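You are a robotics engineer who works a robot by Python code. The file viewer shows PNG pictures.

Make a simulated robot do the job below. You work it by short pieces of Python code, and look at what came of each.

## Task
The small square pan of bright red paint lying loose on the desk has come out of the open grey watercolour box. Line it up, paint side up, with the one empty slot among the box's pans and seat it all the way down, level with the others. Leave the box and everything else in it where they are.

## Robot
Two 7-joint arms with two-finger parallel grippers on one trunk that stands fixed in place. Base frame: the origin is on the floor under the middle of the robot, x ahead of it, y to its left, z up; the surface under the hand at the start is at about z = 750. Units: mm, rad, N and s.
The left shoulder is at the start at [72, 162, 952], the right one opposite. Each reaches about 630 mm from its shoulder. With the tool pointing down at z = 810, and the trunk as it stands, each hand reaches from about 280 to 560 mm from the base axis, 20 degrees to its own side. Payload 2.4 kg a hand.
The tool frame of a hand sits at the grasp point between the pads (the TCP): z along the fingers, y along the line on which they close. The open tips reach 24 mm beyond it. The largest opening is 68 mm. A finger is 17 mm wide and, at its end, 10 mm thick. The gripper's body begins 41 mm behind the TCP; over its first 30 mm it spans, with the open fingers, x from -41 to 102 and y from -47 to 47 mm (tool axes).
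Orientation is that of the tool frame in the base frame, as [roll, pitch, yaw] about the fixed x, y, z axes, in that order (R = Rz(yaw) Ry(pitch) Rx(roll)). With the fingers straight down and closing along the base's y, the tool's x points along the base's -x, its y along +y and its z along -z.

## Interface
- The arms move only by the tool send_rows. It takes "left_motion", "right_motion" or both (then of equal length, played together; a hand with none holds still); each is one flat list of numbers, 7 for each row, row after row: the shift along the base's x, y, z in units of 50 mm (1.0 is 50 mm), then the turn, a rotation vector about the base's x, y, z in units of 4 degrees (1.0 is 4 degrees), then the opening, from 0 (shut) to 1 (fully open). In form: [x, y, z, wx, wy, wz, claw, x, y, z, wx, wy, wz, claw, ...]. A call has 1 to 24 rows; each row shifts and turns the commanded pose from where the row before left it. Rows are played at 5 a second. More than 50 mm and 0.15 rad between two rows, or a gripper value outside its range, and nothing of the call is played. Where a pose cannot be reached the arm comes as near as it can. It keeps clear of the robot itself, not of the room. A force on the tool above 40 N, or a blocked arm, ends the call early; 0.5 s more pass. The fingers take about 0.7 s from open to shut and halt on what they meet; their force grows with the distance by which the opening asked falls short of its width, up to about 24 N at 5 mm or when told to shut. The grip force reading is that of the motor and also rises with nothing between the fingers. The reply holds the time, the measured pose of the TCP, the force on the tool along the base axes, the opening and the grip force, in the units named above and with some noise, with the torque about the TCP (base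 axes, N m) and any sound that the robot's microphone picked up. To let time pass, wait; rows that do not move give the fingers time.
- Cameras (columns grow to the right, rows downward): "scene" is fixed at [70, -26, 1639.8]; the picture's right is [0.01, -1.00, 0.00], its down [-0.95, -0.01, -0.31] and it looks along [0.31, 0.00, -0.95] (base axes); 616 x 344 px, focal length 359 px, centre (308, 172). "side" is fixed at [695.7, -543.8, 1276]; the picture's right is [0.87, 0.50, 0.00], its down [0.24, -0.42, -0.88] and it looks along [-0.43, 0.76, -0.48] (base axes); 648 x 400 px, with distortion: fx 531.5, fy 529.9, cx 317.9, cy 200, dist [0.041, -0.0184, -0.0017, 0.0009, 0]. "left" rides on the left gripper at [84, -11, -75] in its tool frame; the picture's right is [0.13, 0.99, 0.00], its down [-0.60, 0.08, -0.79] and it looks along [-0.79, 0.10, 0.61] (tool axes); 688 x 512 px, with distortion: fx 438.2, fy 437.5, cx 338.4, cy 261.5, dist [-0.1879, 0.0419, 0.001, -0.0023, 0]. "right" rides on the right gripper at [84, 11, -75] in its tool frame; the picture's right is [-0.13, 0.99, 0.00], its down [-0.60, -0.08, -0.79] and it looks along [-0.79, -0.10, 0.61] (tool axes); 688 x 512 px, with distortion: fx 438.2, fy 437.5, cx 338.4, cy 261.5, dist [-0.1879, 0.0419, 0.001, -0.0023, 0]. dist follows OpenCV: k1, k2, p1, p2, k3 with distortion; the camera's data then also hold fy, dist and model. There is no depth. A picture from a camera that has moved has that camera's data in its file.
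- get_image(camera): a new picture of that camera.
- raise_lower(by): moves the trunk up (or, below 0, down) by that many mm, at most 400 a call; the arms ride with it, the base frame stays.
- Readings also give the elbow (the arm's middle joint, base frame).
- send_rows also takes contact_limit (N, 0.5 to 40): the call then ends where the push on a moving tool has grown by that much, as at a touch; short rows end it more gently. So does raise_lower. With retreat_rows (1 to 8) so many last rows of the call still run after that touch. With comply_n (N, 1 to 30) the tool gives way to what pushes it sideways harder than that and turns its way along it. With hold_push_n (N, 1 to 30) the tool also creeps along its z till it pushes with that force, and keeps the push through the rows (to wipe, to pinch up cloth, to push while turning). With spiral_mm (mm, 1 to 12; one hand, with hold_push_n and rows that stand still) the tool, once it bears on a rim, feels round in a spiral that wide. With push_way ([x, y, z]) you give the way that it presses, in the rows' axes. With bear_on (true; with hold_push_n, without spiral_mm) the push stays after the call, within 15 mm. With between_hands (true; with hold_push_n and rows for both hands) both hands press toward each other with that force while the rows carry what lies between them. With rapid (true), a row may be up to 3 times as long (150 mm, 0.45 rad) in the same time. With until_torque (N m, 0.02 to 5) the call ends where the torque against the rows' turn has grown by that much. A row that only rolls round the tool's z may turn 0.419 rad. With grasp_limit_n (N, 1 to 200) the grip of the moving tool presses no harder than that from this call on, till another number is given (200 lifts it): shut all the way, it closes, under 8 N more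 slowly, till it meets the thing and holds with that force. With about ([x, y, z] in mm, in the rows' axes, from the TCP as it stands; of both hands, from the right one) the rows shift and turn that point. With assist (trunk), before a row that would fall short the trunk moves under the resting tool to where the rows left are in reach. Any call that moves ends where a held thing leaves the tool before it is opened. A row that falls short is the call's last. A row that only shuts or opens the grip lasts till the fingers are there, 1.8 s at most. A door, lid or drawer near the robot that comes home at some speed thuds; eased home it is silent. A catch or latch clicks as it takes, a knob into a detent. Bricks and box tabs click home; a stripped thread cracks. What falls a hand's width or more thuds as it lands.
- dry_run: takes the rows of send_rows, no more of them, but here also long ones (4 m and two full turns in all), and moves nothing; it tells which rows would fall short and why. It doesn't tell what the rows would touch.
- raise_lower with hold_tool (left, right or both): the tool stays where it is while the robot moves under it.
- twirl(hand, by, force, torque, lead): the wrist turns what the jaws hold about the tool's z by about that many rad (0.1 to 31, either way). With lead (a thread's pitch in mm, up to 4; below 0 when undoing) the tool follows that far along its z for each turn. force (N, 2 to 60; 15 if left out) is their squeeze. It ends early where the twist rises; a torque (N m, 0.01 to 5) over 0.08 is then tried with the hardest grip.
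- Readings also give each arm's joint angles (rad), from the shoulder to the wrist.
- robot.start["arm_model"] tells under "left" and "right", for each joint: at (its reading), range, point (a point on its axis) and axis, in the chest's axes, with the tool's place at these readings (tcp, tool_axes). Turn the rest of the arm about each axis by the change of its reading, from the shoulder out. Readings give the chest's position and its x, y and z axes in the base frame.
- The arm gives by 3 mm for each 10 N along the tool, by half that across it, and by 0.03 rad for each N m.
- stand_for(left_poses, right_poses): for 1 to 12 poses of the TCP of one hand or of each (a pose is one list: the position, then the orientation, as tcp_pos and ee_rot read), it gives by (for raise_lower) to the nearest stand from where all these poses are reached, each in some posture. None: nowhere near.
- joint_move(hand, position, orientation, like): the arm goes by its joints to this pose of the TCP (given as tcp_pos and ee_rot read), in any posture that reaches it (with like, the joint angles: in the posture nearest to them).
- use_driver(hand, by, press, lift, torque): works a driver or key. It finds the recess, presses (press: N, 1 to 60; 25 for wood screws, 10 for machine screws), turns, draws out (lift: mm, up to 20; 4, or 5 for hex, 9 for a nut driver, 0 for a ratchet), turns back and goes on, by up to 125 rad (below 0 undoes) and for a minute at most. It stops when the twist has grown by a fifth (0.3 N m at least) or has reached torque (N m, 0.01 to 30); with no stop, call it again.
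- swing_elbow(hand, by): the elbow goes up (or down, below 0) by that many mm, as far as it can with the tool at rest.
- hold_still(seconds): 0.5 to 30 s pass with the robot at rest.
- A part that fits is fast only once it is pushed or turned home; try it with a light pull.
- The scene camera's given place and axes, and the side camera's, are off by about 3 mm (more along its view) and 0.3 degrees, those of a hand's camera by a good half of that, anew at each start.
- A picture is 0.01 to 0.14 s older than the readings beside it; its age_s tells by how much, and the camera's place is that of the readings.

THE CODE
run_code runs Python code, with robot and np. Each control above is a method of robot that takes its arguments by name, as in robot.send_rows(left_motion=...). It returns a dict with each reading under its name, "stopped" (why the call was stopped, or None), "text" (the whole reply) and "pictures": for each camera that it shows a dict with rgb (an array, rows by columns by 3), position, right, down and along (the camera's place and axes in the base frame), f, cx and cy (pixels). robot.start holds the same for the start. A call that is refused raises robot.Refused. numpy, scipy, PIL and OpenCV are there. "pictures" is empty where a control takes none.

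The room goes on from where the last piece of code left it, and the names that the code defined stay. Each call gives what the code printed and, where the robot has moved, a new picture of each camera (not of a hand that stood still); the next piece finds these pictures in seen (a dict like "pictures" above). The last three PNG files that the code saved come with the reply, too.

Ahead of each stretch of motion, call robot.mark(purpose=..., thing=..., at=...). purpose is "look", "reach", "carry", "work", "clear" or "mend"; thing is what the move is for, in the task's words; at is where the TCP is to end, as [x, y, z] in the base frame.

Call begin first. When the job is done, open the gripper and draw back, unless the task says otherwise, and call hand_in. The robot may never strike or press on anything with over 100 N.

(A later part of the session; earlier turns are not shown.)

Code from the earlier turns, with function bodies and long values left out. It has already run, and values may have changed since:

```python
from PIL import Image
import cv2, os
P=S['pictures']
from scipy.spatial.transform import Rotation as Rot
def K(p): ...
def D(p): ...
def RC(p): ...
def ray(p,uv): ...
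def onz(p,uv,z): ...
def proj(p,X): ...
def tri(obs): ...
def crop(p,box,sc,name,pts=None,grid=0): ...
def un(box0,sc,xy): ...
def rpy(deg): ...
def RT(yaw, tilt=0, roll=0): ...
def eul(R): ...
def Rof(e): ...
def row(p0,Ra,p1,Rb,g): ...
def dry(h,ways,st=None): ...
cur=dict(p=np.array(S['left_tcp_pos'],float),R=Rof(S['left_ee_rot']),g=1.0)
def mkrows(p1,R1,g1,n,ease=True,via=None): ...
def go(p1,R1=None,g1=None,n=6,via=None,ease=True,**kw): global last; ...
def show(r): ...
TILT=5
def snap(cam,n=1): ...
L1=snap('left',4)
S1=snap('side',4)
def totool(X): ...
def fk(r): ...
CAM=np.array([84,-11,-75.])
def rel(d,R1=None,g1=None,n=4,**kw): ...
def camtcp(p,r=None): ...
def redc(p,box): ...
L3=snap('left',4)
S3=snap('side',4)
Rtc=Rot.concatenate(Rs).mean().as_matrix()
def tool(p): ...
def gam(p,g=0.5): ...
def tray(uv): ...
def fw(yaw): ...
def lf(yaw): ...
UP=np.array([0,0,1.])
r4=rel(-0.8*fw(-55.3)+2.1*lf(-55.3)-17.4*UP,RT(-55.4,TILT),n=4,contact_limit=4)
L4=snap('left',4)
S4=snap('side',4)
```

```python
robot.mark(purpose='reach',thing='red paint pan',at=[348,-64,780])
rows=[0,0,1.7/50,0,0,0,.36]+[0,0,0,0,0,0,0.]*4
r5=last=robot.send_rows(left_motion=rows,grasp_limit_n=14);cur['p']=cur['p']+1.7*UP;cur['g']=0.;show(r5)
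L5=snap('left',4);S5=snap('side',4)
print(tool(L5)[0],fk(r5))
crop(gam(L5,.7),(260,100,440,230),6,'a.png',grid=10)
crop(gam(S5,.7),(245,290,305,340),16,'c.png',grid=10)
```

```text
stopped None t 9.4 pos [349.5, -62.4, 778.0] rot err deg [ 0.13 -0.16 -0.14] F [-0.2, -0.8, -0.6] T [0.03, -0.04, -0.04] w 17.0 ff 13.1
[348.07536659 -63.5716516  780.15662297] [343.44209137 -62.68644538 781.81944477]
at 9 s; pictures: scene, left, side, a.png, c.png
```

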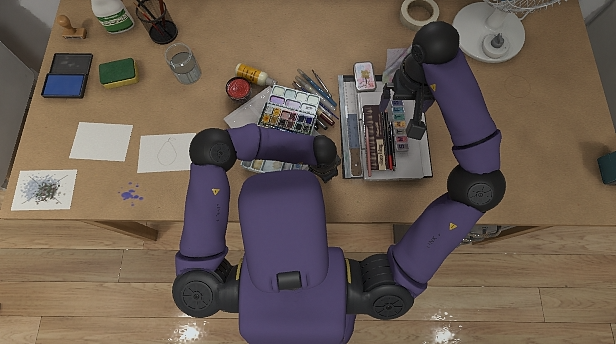

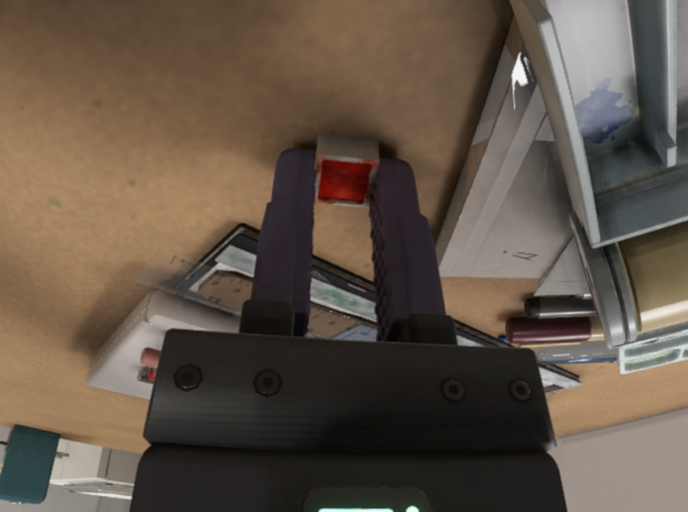

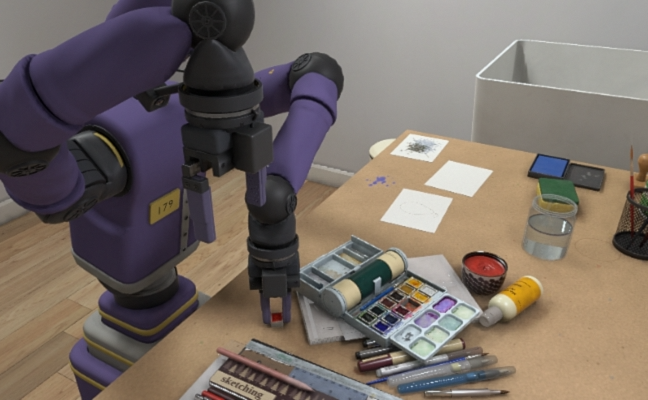

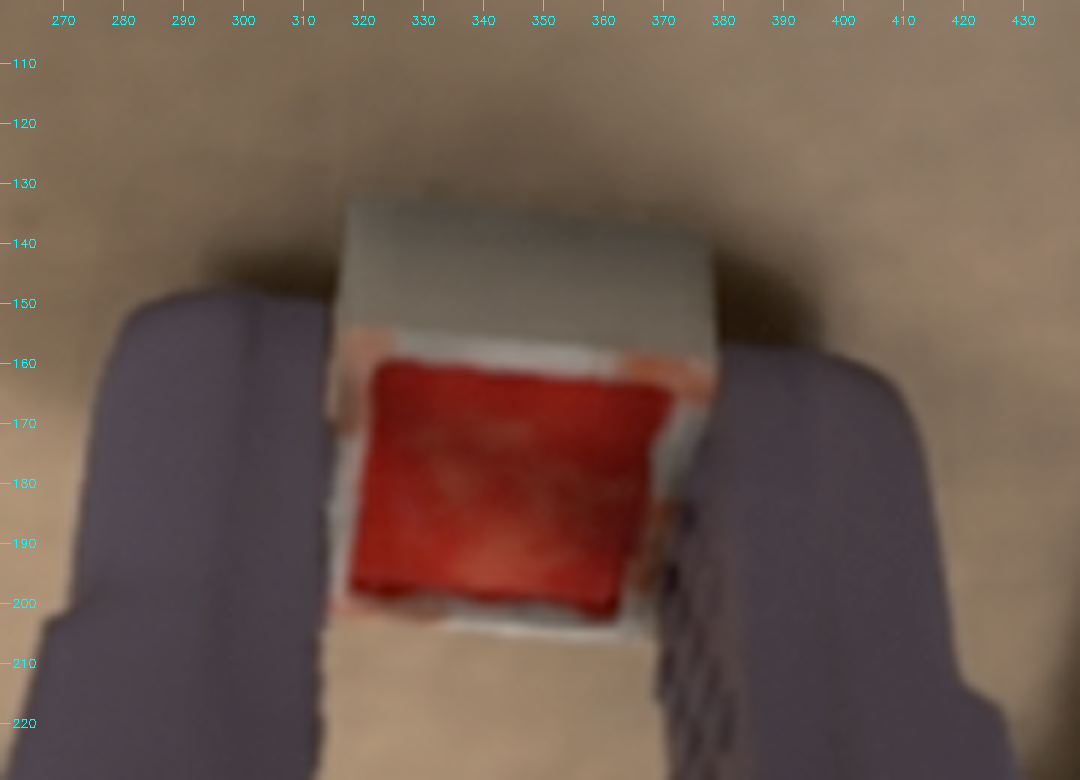

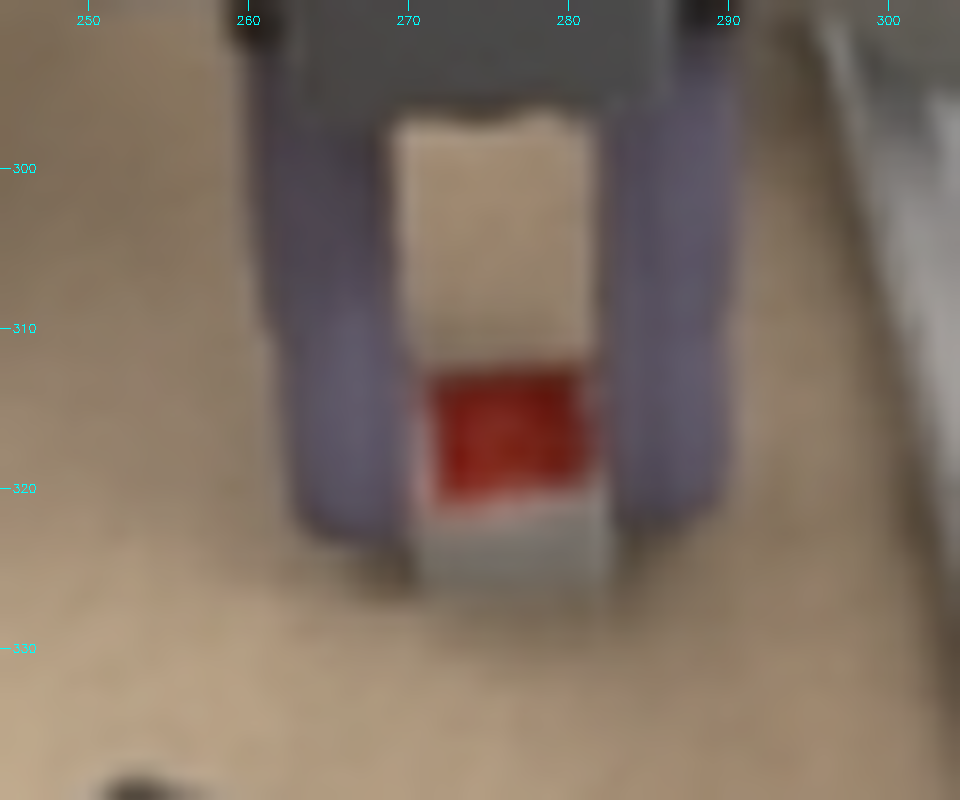

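```python
def bez(pts,R1,g1,n,rs=(0,1)):
    p0,Ra,g0=cur['p'],cur['R'],cur['g'];B=np.array([p0]+[np.array(x,float) for x in pts])
    from math import comb
    m=len(B)-1;ts=np.linspace(0,1,400);cv=sum(comb(m,k)*((1-ts)**(m-k)*ts**k)[:,None]*B[k] for k in range(m+1))
    al=np.r_[0,np.cumsum(np.linalg.norm(np.diff(cv,axis=0),axis=1))];al/=al[-1]
    rv=Rot.from_matrix(R1@Ra.T).as_rotvec();rows=[];pp=p0;sp=0;path=[]
    for i in range(1,n+1):
        t=i/n;s=.3*t+.7*(3*t*t-2*t**3)
        p=np.array([np.interp(s,al,cv[:,k]) for k in range(3)]);sr=np.clip((s-rs[0])/(rs[1]-rs[0]),0,1)
        rows+=list((p-pp)/50)+list(rv*(sr-sp)/np.radians(4))+[float(g0+(g1-g0)*s)];pp=p;sp=sr;path.append(p)
    return [float(x) for x in rows],np.array(path)
off=cur['p']-tool(L5)[0];print('off',off)
print('bottle top',tri([(P['side'],un((190,220),4,(705,180))),(P['scene'],un((220,60),6,(360,470)))]))
tgt=np.array([512.8,42.7,822])+off
rows,path=bez([cur['p']+[0,0,100],tgt+[-45,-25,55],tgt],RT(-15.2,TILT),0,14,rs=(.08,.95))
print((path-off).round(0))
d=robot.dry_run(left_motion=rows+[0,0,-.6,0,0,0,0]);print(d['text'])
if 'every row' in d['text']:
    robot.mark(purpose='carry',thing='red paint pan',at=[513,43,797])
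    r6=last=robot.send_rows(left_motion=rows);cur.update(p=tgt,R=RT(-15.2,TILT));show(r6)
    L6=snap('left',4);S6=snap('side',4);print(tool(L6)[0],fk(r6))
    crop(gam(L6,.8),(230,30,470,230),5,'a.png',grid=10)
    crop(gam(S6,.8),(360,255,450,335),11,'c.png',grid=10)
```

```text
off [ 3.29571228 -0.47514617  0.14337703]
bottle top (array([435.81079285,  51.80779332, 809.99726074]), [2.261901846338853, 2.2619018463388922])
[[348. -63. 788.]
 [350. -62. 800.]
 [354. -59. 816.]
 [364. -53. 832.]
 [378. -44. 845.]
 [395. -32. 855.]
 [415. -19. 859.]
 [435.  -6. 860.]
 [454.   7. 857.]
 [472.  18. 851.]
 [487.  28. 844.]
 [499.  35. 835.]
 [508.  40. 828.]
 [513.  43. 822.]]
every row is in reach
stopped None t 13.3 pos [513.6, 43.2, 820.5] rot err deg [ 0.09 -0.24  0.34] F [0.0, -0.5, 0.0] T [-0.01, 0.0, 0.0] w 17.0 ff 13.2
[512.31375901  42.88264915 821.62397446] [509.64042351  44.77024327 824.15383572]
at 13 s; pictures: scene, left, side, a.png, c.png
```

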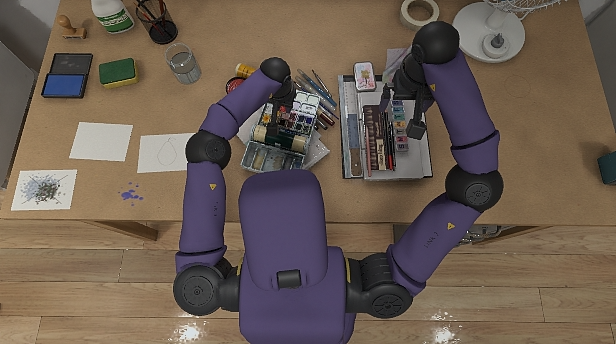

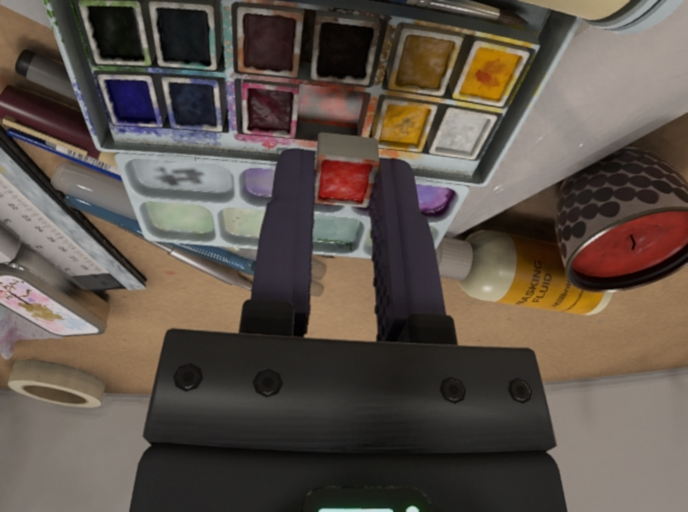

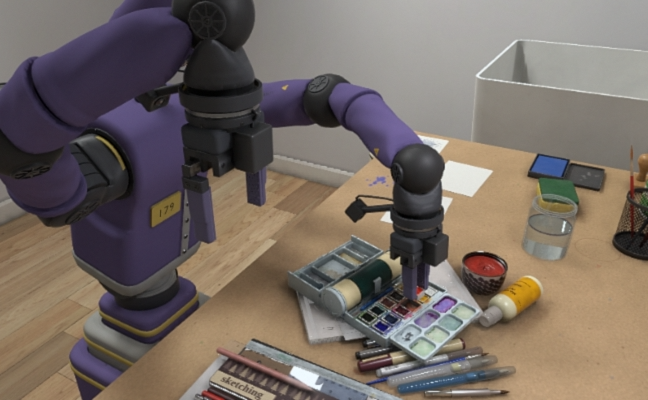

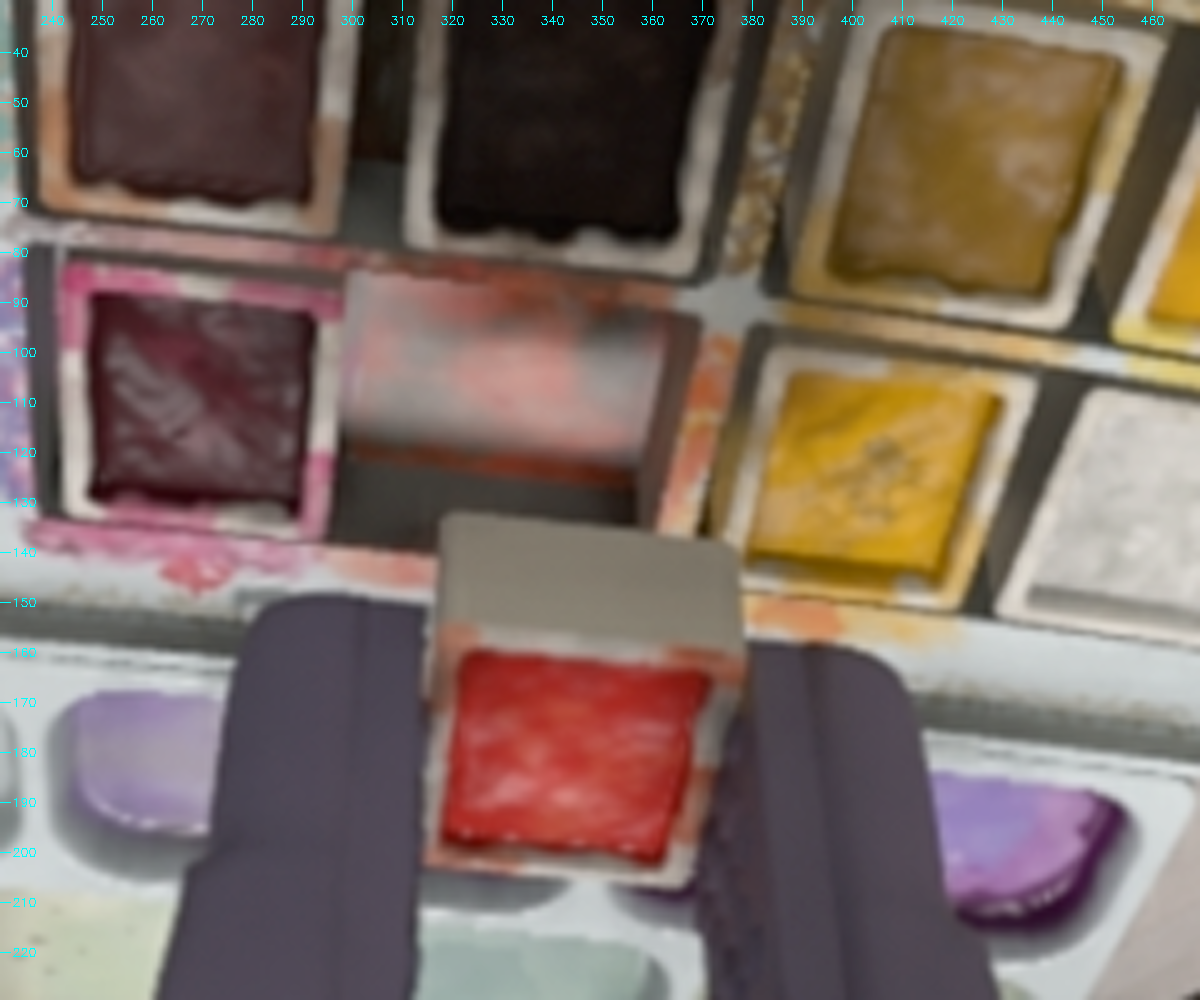

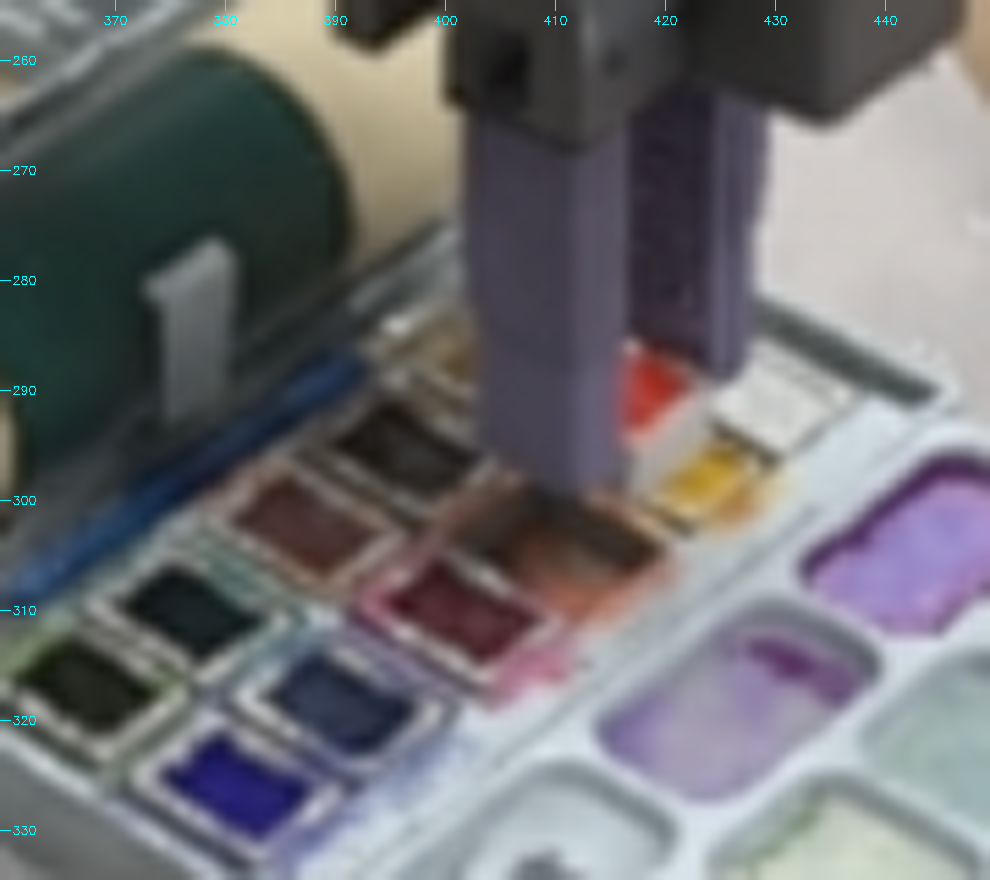

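```python
from scipy.ndimage import map_coordinates
def rect(p,c,yaw,ext,res=0.1,ax=None):
    # rows: along the long axis (forward = down), columns: to the left (as in the hand picture)
    a=np.arange(ext[0],ext[1],res);b=np.arange(ext[2],ext[3],res)
    A,B=np.meshgrid(a,b,indexing='ij');e1,e2=(fw(yaw),lf(yaw)) if ax is None else ax
    X=np.array(c)+A[...,None]*e1+B[...,None]*e2
    uv=proj(p,X.reshape(-1,3)).reshape(A.shape+(2,)).astype(np.float32)
    return cv2.remap(p['rgb'],uv[...,0],uv[...,1],cv2.INTER_CUBIC),a,b
def saverect(im,a,b,name,step=5):
    im=(255*(im/255.)**.8).astype(np.uint8).copy();res=a[1]-a[0]
    for v in np.arange(np.ceil(a[0]/step)*step,a[-1],step):
        Y=int(round((v-a[0])/res));cv2.line(im,(0,Y),(10,Y),(0,255,255),1);cv2.putText(im,'%g'%v,(12,Y+4),0,.4,(0,255,255),1)
    for u in np.arange(np.ceil(b[0]/step)*step,b[-1],step):
        X=int(round((u-b[0])/res));cv2.line(im,(X,0),(X,10),(0,255,255),1);cv2.putText(im,'%g'%u,(X-8,24),0,.4,(0,255,255),1)
    Image.fromarray(im).save(name)
L6=snap('left',10);S6=snap('side',10)
c0=np.array([514.8,42.2,771])
im,a,b=rect(L6,c0,-15.2,(-45,25,-85,65),.1);saverect(im,a,b,'a.png')
im,a,b=rect(L6,c0,-15.2,(-20,20,-35,35),.05);saverect(im,a,b,'b.png',2)
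t6,R6=tool(L6)
pc=t6+R6@np.array([-1.6,1.5,19.5]);print('assumed pan top centre',pc,(pc-c0)@fw(-15.2),(pc-c0)@lf(-15.2))
im,a,b=rect(L6,pc,-15.2,(-24,16,-20,20),.05);saverect(im,a,b,'c.png',2)
```

```text
assumed pan top centre [515.95423005  43.48826049 802.3511904 ] 0.7760830793290683 1.545819247505788
at 13 s; pictures: a.png, b.png, c.png
```

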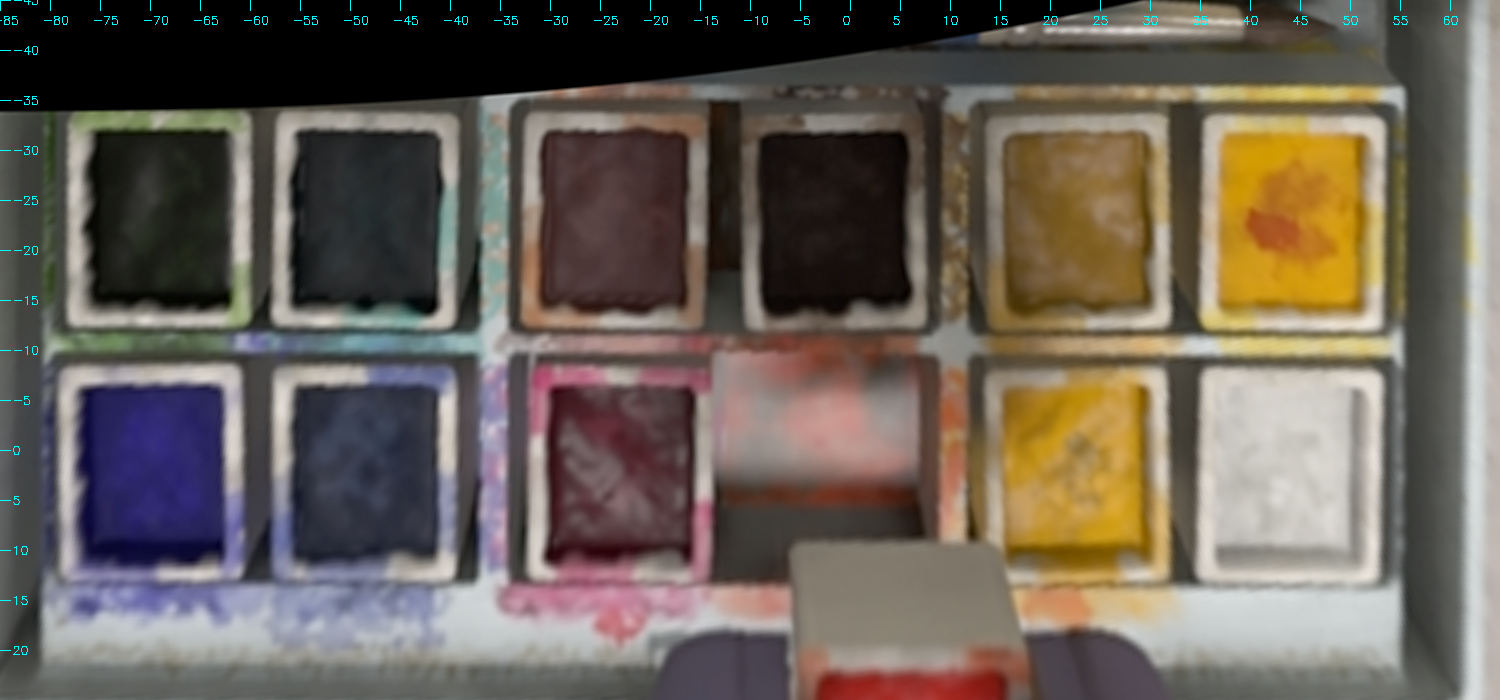

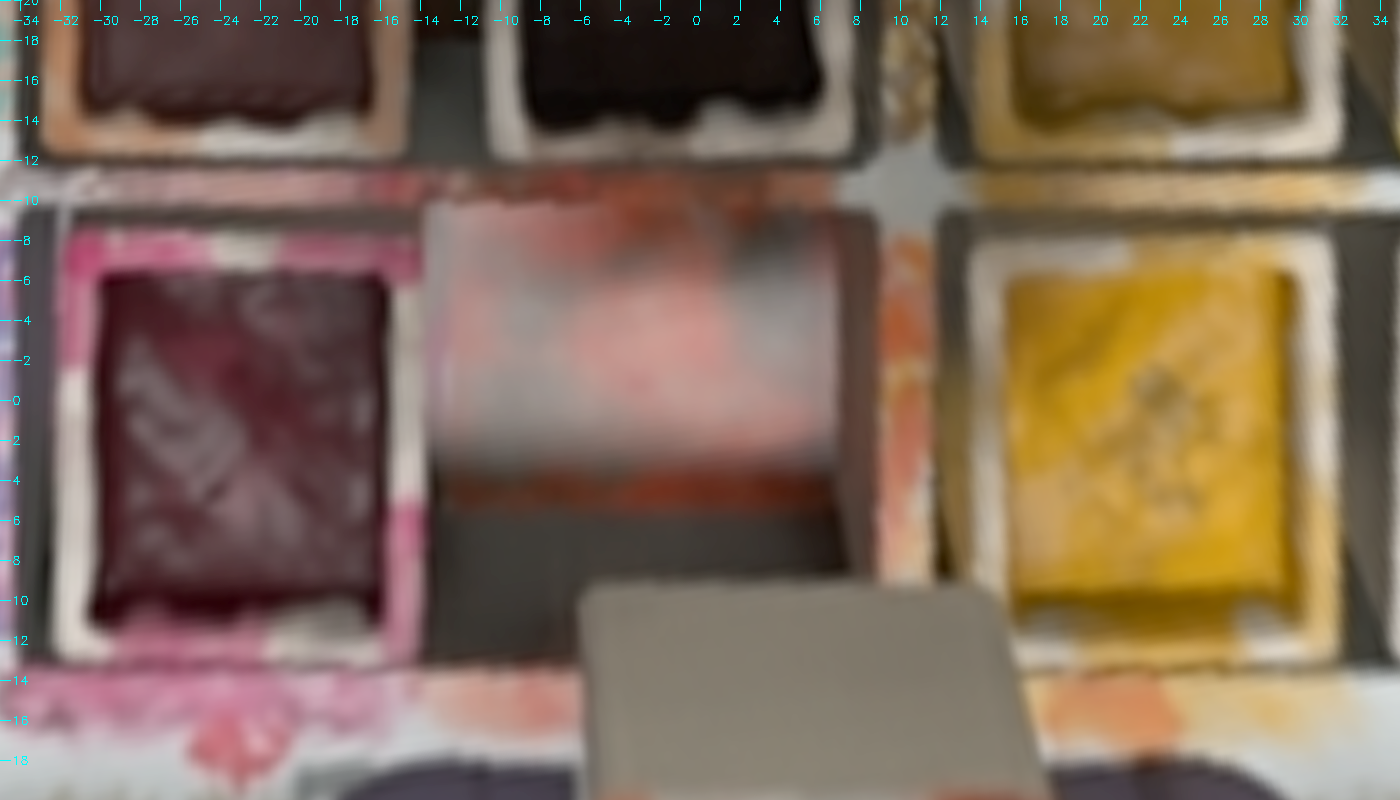

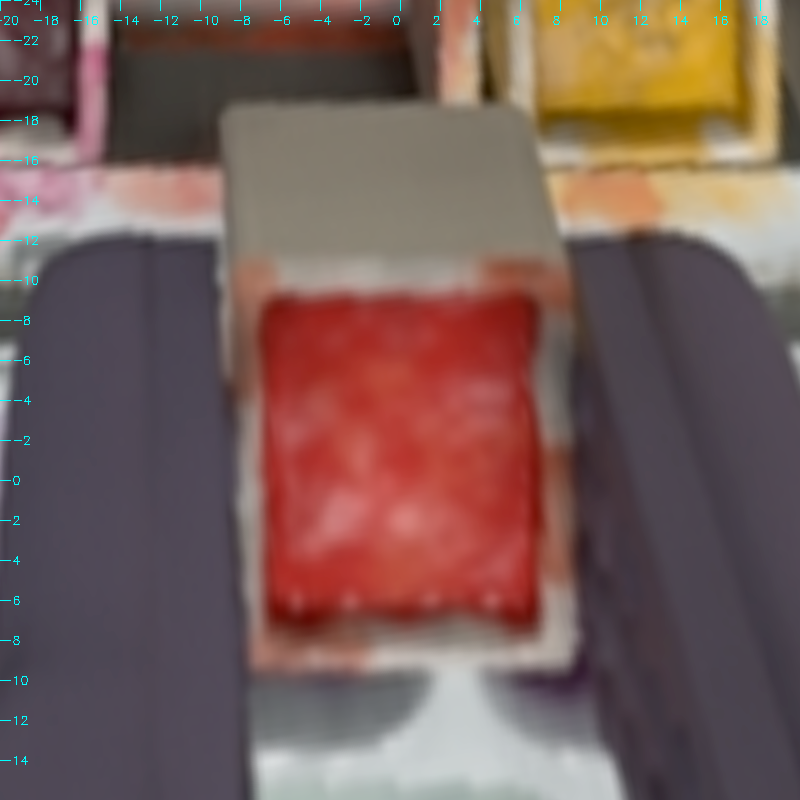

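```python
from scipy.optimize import least_squares
from scipy.ndimage import gaussian_filter
def feat(im,s):
    f=np.log(im.astype(float)+25); f=np.stack([gaussian_filter(f[...,k],s)-gaussian_filter(f[...,k],10) for k in range(3)],-1); return f/f.std()
def match(pa,pb,z,sa=2.2,sb=.5):
    c=np.array([514.8,42.2,z]);ext=(-45,30,-90,65);res=.4
    A,a,b=rect(pa,c,-15.2,ext,res);B,_,_=rect(pb,c,-15.2,ext,res)
    fa,fb=feat(A,sa),feat(B,sb)
    AA,BB=np.meshgrid(a,b,indexing='ij')
    m=(AA>-31)&(AA<14)&(BB>-79)&(BB<53)&~((AA>-12)&(BB>-14)&(BB<17))
    x=AA[m];y=BB[m];v=fa[m]
    def res_(t):
        x2=x+t[0]+t[2]*(x+10)/100+t[3]*(y+12)/100;y2=y+t[1]+t[4]*(x+10)/100+t[5]*(y+12)/100
        w=np.stack([map_coordinates(fb[...,k],[(x2-a[0])/res,(y2-b[0])/res],order=1) for k in range(3)],-1)
        return (w*t[6]-v).ravel()
    best=min(([dx,dy,0,0,0,0,1] for dx in range(-6,7,2) for dy in range(-6,7,2)),key=lambda t:(res_(t)**2).sum())
    s=least_squares(res_,np.array(best,float),diff_step=None,loss='soft_l1',x_scale=1.)
    return s.x.round(2),round(float(np.sqrt((s.fun**2).mean())),2)
Sref=snap('side',1);Sref=S1
for z in [771,774,777]:
    for nm,p in [('left0',P['left']),('right0',P['right']),('side',S1),('scene',P['scene'])]:
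        print(z,nm,*match(L6,p,z))
```

```text
771 left0 [-1.94  0.63 -2.19  0.32  0.14 -2.21  0.82] 0.52
771 right0 [-1.43  1.66 -2.19  0.01 -0.25 -2.14  0.7 ] 0.62
771 side [-6.67  7.44 -2.91 -0.05 -1.2  -2.44  0.63] 0.68
771 scene [ 3.38  4.26 -0.55  0.8  -0.18 -2.1   0.64] 0.78
774 left0 [-1.38  0.91 -0.33  0.27  0.15 -0.58  0.82] 0.51
774 right0 [-0.25 -0.69 -0.02  0.05 -0.21 -0.4   0.69] 0.63
774 side [-2.42  4.39  0.41  0.31 -1.18 -0.51  0.62] 0.69
774 scene [ 4.02  3.71  3.56  0.65 -0.08  0.14  0.66] 0.75
777 left0 [-0.75  1.26  1.93  0.35  0.22  1.36  0.83] 0.52
777 right0 [ 0.83 -3.07  2.45 -0.01 -0.23  1.46  0.7 ] 0.64
777 side [ 1.87  1.42  3.21  0.3  -0.91  1.77  0.67] 0.7
777 scene [4.84 3.17 6.04 0.62 0.1  2.81 0.68] 0.75
at 13 s; pictures: none, as the robot has not moved
```

```python
ZB=774.4
t_,_=match(L6,S1,ZB);print(t_)
dS=(t_[0]+t_[2]*.1+t_[3]*.12)*fw(-15.2)+(t_[1]+t_[4]*.1+t_[5]*.12)*lf(-15.2)
def sidec(p):
    q=dict(p);q['position']=np.array(p['position'])-dS;return q
def drawl(p,box,sc,segs,name,g=.7):
    x0,y0,x1,y1=box
    im=cv2.resize(np.ascontiguousarray(gam(p,g)['rgb'][y0:y1,x0:x1]),None,fx=sc,fy=sc,interpolation=cv2.INTER_CUBIC)
    for pts,col in segs:
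        uv=proj(p,pts);q=((uv-[x0,y0]+.5)*sc-.5)
        cv2.polylines(im,[np.round(q*8).astype(np.int32)],False,col,1,cv2.LINE_AA,3)
    if name: Image.fromarray(im).save(name)
    return im
def boxsegs(c,yaw,l,w,h,col):
    t=[c+sx*l/2*fw(yaw)+sy*w/2*lf(yaw) for sx,sy in [(-1,-1),(-1,1),(1,1),(1,-1),(-1,-1)]]
    s=[(np.array(t),col)]
    if h: s+=[(np.array(t)-h*UP,col)]+[(np.array([q,q-h*UP]),col) for q in t[:4]]
    return s
def along(X,p,z): o=p['position'];return o+(X-o)*(z-o[2])/(X[2]-o[2])
slot=along(c0+2.0*fw(-15.2)-2.4*lf(-15.2),L6,ZB);print('slot',slot)
pan0=pc-0.8*fw(-15.2)+0.3*lf(-15.2)
ims=[]
for dz in [0,-2]:
    pn=along(pan0,L6,pan0[2]+dz);k=(L6['position'][2]-pn[2])/(L6['position'][2]-pan0[2])
    segs=boxsegs(slot,-15.2,22.1,22.1,0,(0,255,255))+boxsegs(pn,-15,20.5*k,17*k,9.7*k,(0,255,0))
    print(dz,pn,(slot-pn)@fw(-15.2),(slot-pn)@lf(-15.2),(slot-pn)[2])
    ims.append(drawl(sidec(S6),(395,278,432,316),20,segs,None))
Image.fromarray(np.hstack(ims)).save('a.png')
ims=[]
for p,z in [(L3,759.8),(L4,759.8)]:
    cc=onz(p,redc(p,(300,110,390,215)),z);im,a,b=rect(p,cc,-55.3,(-22,14,-14,14),.05);ims.append(im)
saverect(np.hstack(ims),a,np.arange(-14,42,.05),'b.png',2)
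im,a,b=rect(L6,slot,-15.2,(-16,16,-34,60),.06);saverect(im,a,b,'c.png',2)
```

```text
[-1.82  3.99  1.01  0.31 -1.11 -0.23  0.63]
slot [513.38537838  39.83160772 774.4       ]
0 [515.26087361  43.98751678 802.3511904 ] -0.7202494516942846 -4.502255341199457 -27.95119039909298
-2 [517.41865376  43.71623375 800.3511904 ] -2.8736703606395477 -4.806209350358138 -25.95119039909298
at 13 s; pictures: a.png, b.png, c.png
```

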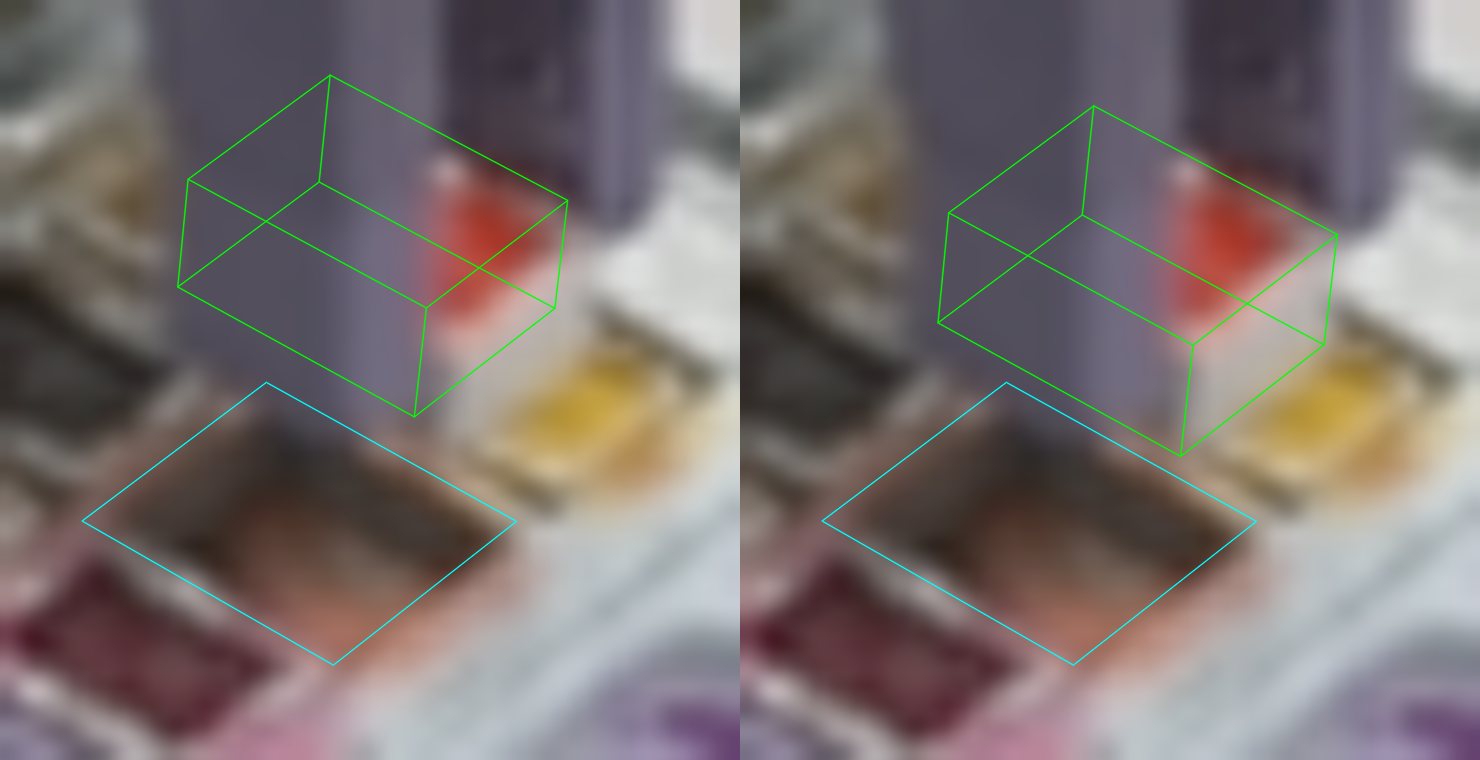

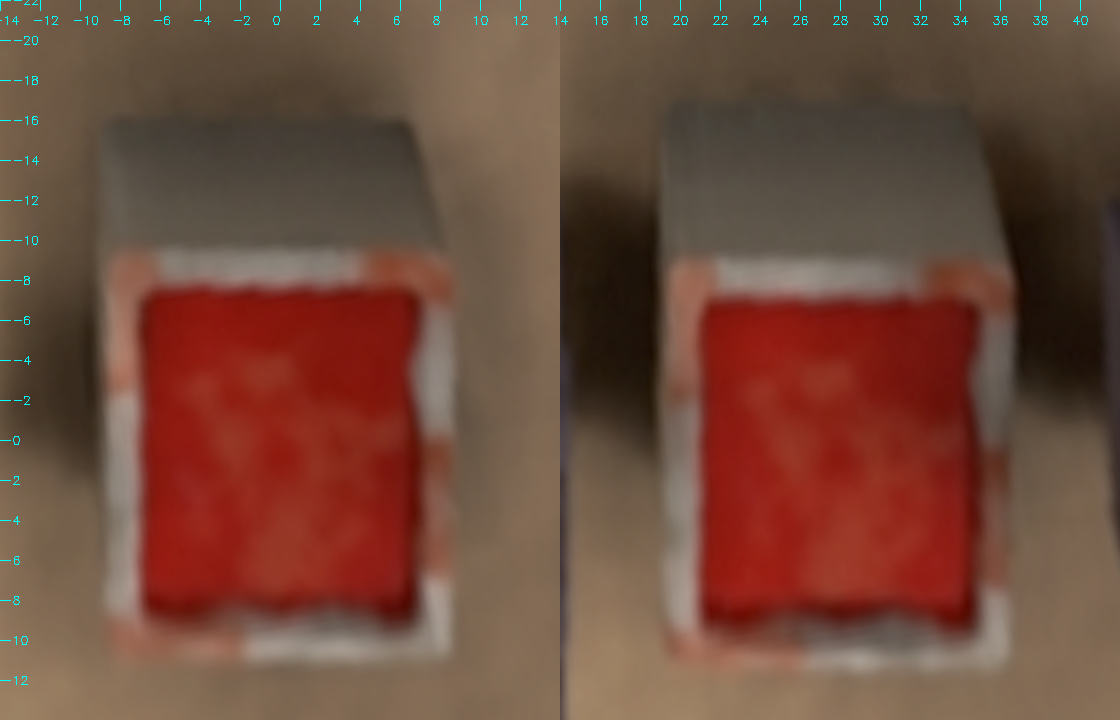

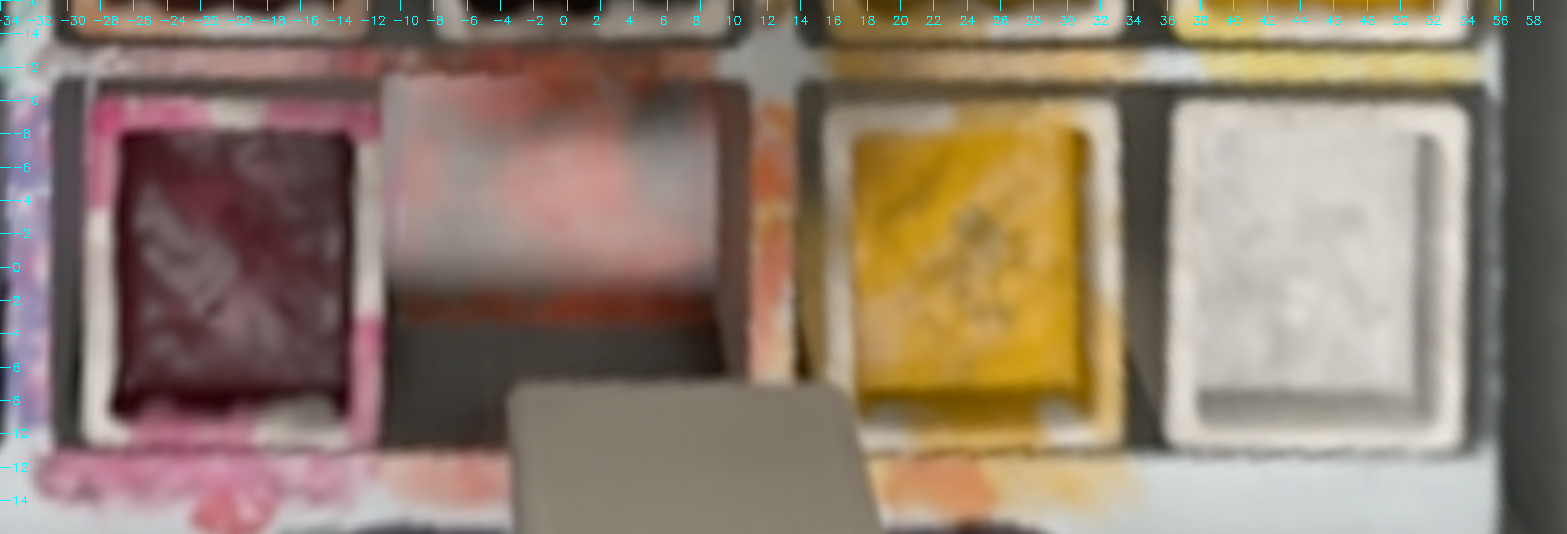

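```python
robot.mark(purpose='carry',thing='red paint pan',at=[509,39,797])
r7=rel(-2.4*fw(-15.2)-4.4*lf(-15.2)-13*UP,RT(-15.6,TILT),n=4)
L7=snap('left',8);S7=snap('side',8);t7,R7=tool(L7);print(t7,t7-t6,fk(r7)-fk(r6))
pn6=along(pan0,L6,pan0[2]-1.8);pn_t=R6.T@(pn6-t6);print('pan top centre in tool',pn_t)
pn7=t7+R7@pn_t
for z in [773.4,774.4,775.4]: print(z,*match(L7,L6,z,.5,.5))
im,a,b=rect(L7,slot,-15.2,(-26,26,-35,35),.05);saverect(im,a,b,'a.png',2)
segs=boxsegs(slot,-15.2,22.1,22.1,0,(0,255,255))+boxsegs(pn7,-15.2,20.8,17.5,9.8,(0,255,0))
Image.fromarray(np.hstack([drawl(sidec(S7),(392,284,429,322),20,segs,None),drawl(sidec(S7),(392,284,429,322),20,[],None)])).save('b.png')
print((slot-pn7)@fw(-15.2),(slot-pn7)@lf(-15.2),(slot-pn7)[2])
```

```text
stopped None t 14.4 pos [511.6, 38.5, 808.9] rot err deg [ 0.05 -0.18  0.1 ] F [-0.7, 0.1, -1.4] T [0.0, -0.02, 0.01] w 17.0 ff 13.7
[510.41934682  38.86257631 809.57059165] [ -1.8944122   -4.02007283 -12.05338281] [ -2.99250595  -4.15729424 -12.40714964]
pan top centre in tool [-2.57159177  2.06836549 21.39661883]
773.4 [-1.29 -0.58 -0.36 -0.11  0.02 -0.4   1.03] 0.3
774.4 [-1.18 -0.54 -0.38 -0.12  0.02 -0.31  1.03] 0.3
775.4 [-1.08 -0.5  -0.1  -0.1   0.   -0.21  1.04] 0.31
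-1.8416019892395437 -0.38899130689597683 -14.087700838571209
at 14 s; pictures: scene, left, side, a.png, b.png
```

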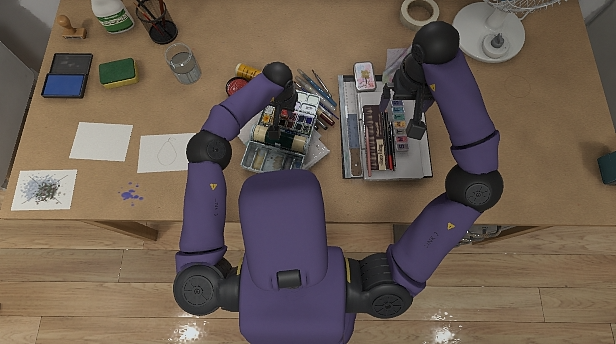

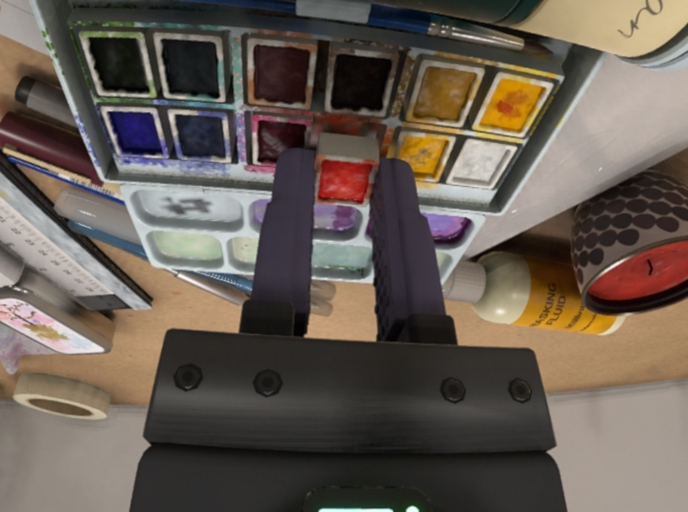

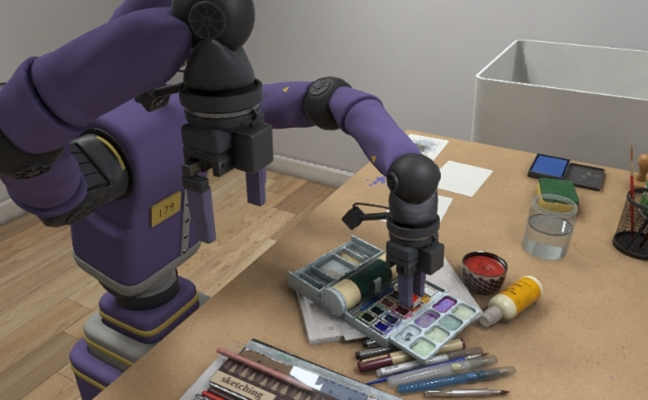

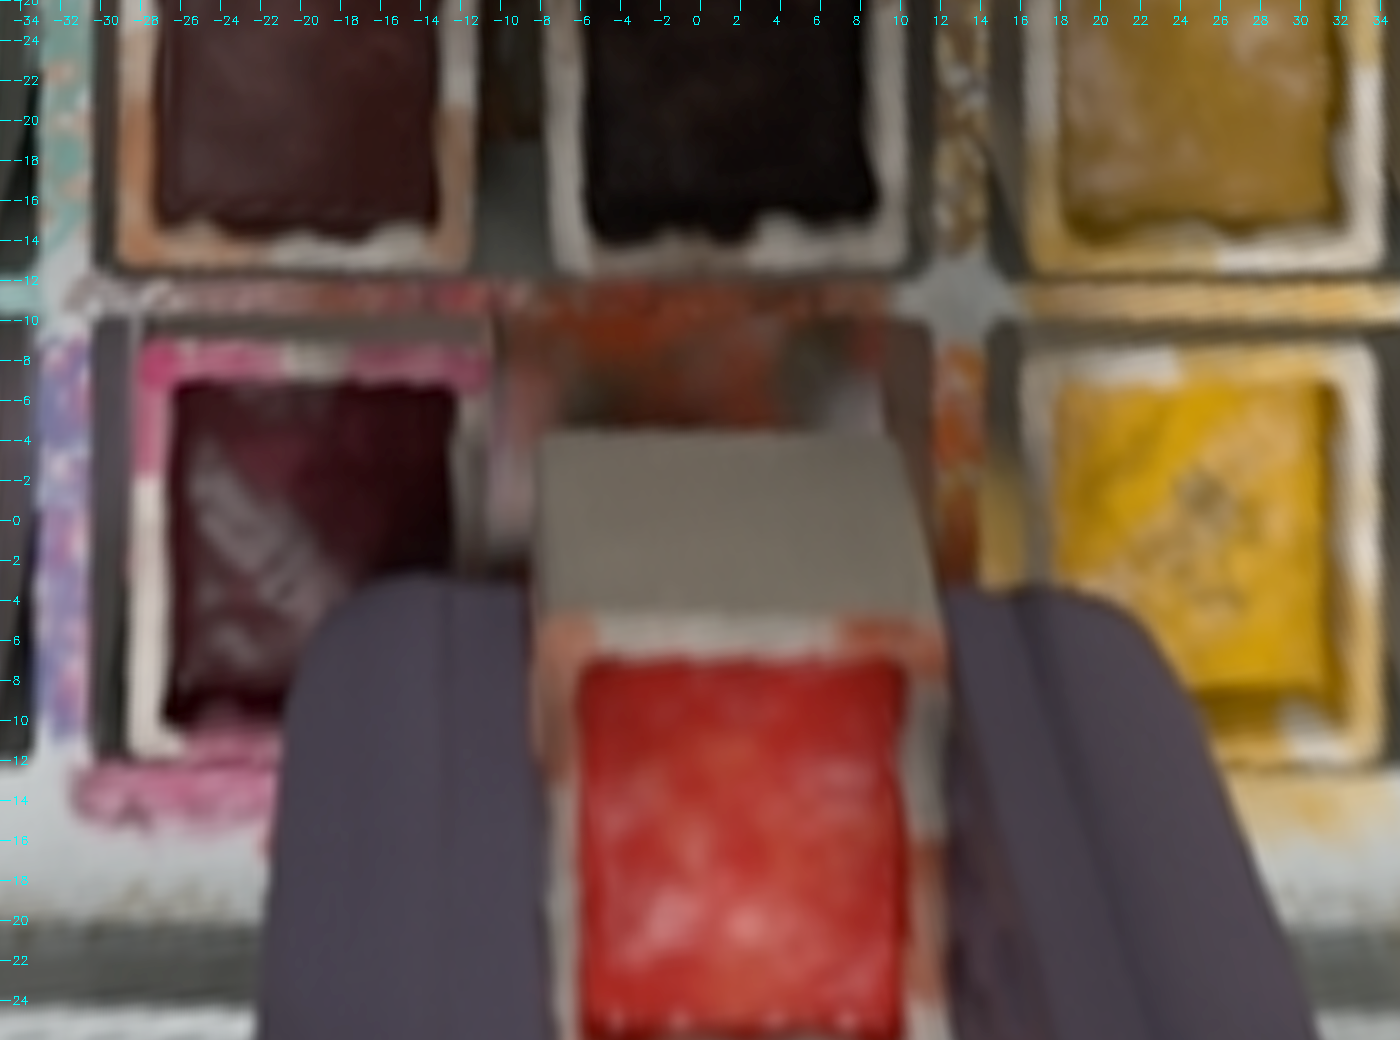

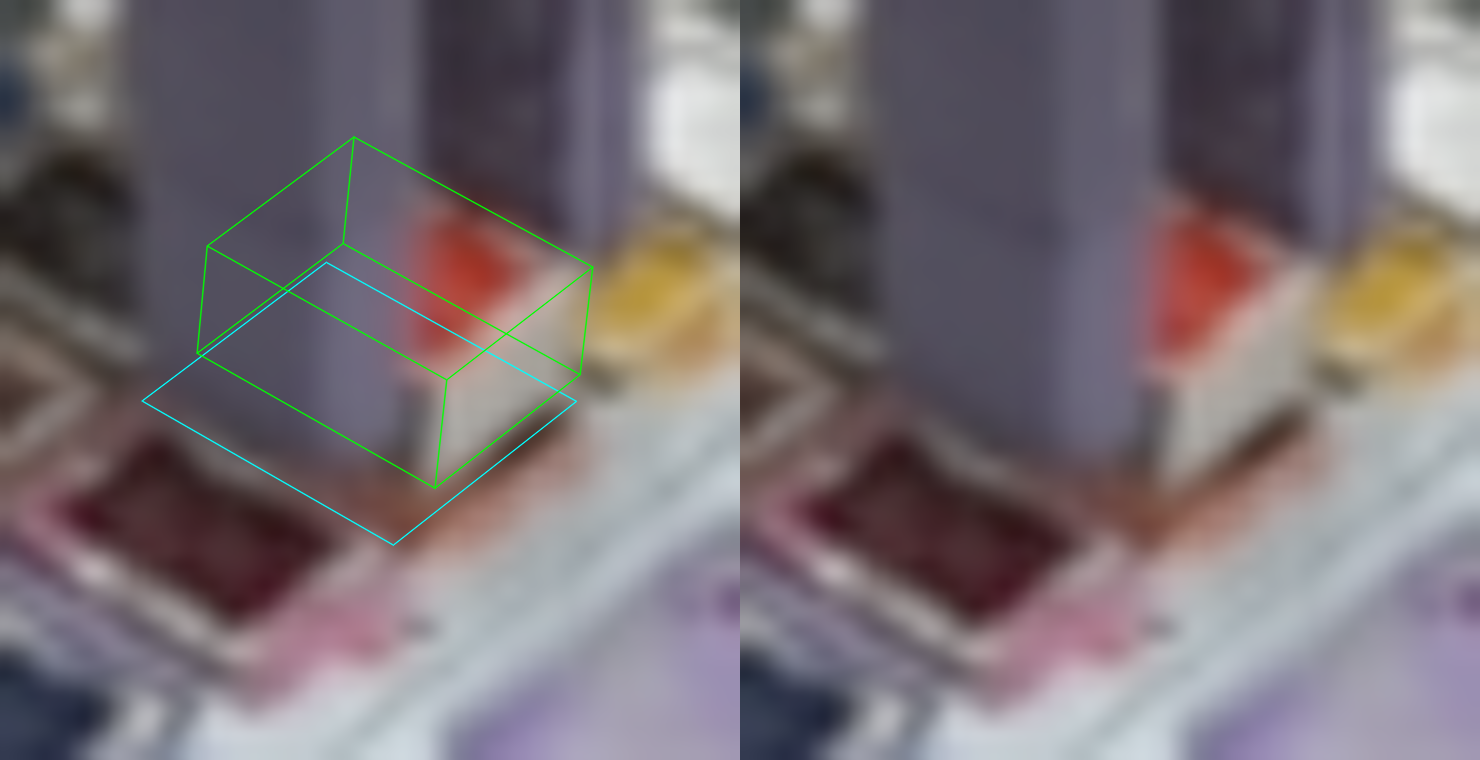

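```python
def locate(p,ref=None,hole=True):
    # true camera pose of a hand picture, relative to picture L6, from the pans' plane
    ref=ref or L6;c=np.array([slot[0],slot[1],ZB]);res=.4
    a=np.arange(-34,20,res);b=np.arange(-78,56,res);AA,BB=np.meshgrid(a,b,indexing='ij')
    X=c+AA[...,None]*fw(-15.2)+BB[...,None]*lf(-15.2)
    m=(AA>-33)&(AA<18)&~((AA>-13)&(BB>-34)&(BB<36))
    def ft(rgb):
        f=np.log(rgb.astype(float)+25);f=np.stack([gaussian_filter(f[...,k],1.2)-gaussian_filter(f[...,k],10) for k in range(3)],-1);return f
    fa,fb=ft(ref['rgb']),ft(p['rgb']);Xm=X[m]
    def samp(f,uv): return np.stack([map_coordinates(f[...,k],[uv[:,1],uv[:,0]],order=1,mode='nearest') for k in range(3)],-1)
    v=samp(fa,proj(ref,Xm))
    def mk(t):
        q=dict(p);Rr=Rot.from_rotvec(np.array(t[3:6])/200).as_matrix();q['position']=p['position']+np.array(t[:3])
        for k in['right','down','along']:q[k]=Rr@p[k]
        return q
    def rs(t): return np.r_[((samp(fb,proj(mk(t),Xm))*t[6]-v)*5).ravel(),np.array(t[3:6])*3]
    s=least_squares(rs,np.array([0,0,0,0,0,0,1.])+1e-3,loss='soft_l1',diff_step=None)
    return mk(s.x),s.x
def report(p):
    q,x=locate(p);t,R=tool(q);pn=t+R@pn_t;d=slot-pn
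    print('corr',x.round(2),'slot-pan fw %.2f lf %.2f pan top above others %.2f'%(d@fw(-15.2)+.28,d@lf(-15.2),-d[2]));return q,pn
q7,pn7=report(L7)
```

```text
corr [-1.05 -0.07 -0.37 -0.35 -0.04 -0.01  1.  ] slot-pan fw -0.63 lf 0.10 pan top above others 13.76
at 14 s; pictures: none, as the robot has not moved
```

```python
robot.mark(purpose='carry',thing='red paint pan',at=[509,39,800])
r8=rel(-0.7*fw(-15.2)+0.3*lf(-15.2)-3.0*UP,n=2,ease=False,contact_limit=3)
L8=snap('left',8);S8=snap('side',8);q8,pn8=report(L8)
im,a,b=rect(q8,slot,-15.2,(-26,26,-35,35),.05);saverect(im,a,b,'a.png',2)
segs=boxsegs(slot,-15.2,22.1,22.1,0,(0,255,255))+boxsegs(pn8,-15.2,20.8,17.5,9.8,(0,255,0))
Image.fromarray(np.hstack([drawl(sidec(S8),(392,284,429,322),20,segs,None),drawl(sidec(S8),(392,284,429,322),20,[],None)])).save('b.png')
```

```text
stopped None t 15.1 pos [509.8, 39.5, 805.9] rot err deg [ 0.05 -0.18  0.1 ] F [1.1, -0.3, 0.5] T [0.02, 0.0, 0.0] w 17.0 ff 13.0
corr [-1.18  1.16 -0.36  0.09 -0.43 -0.57  1.  ] slot-pan fw 0.67 lf -0.73 pan top above others 10.39
at 15 s; pictures: scene, left, side, a.png, b.png
```

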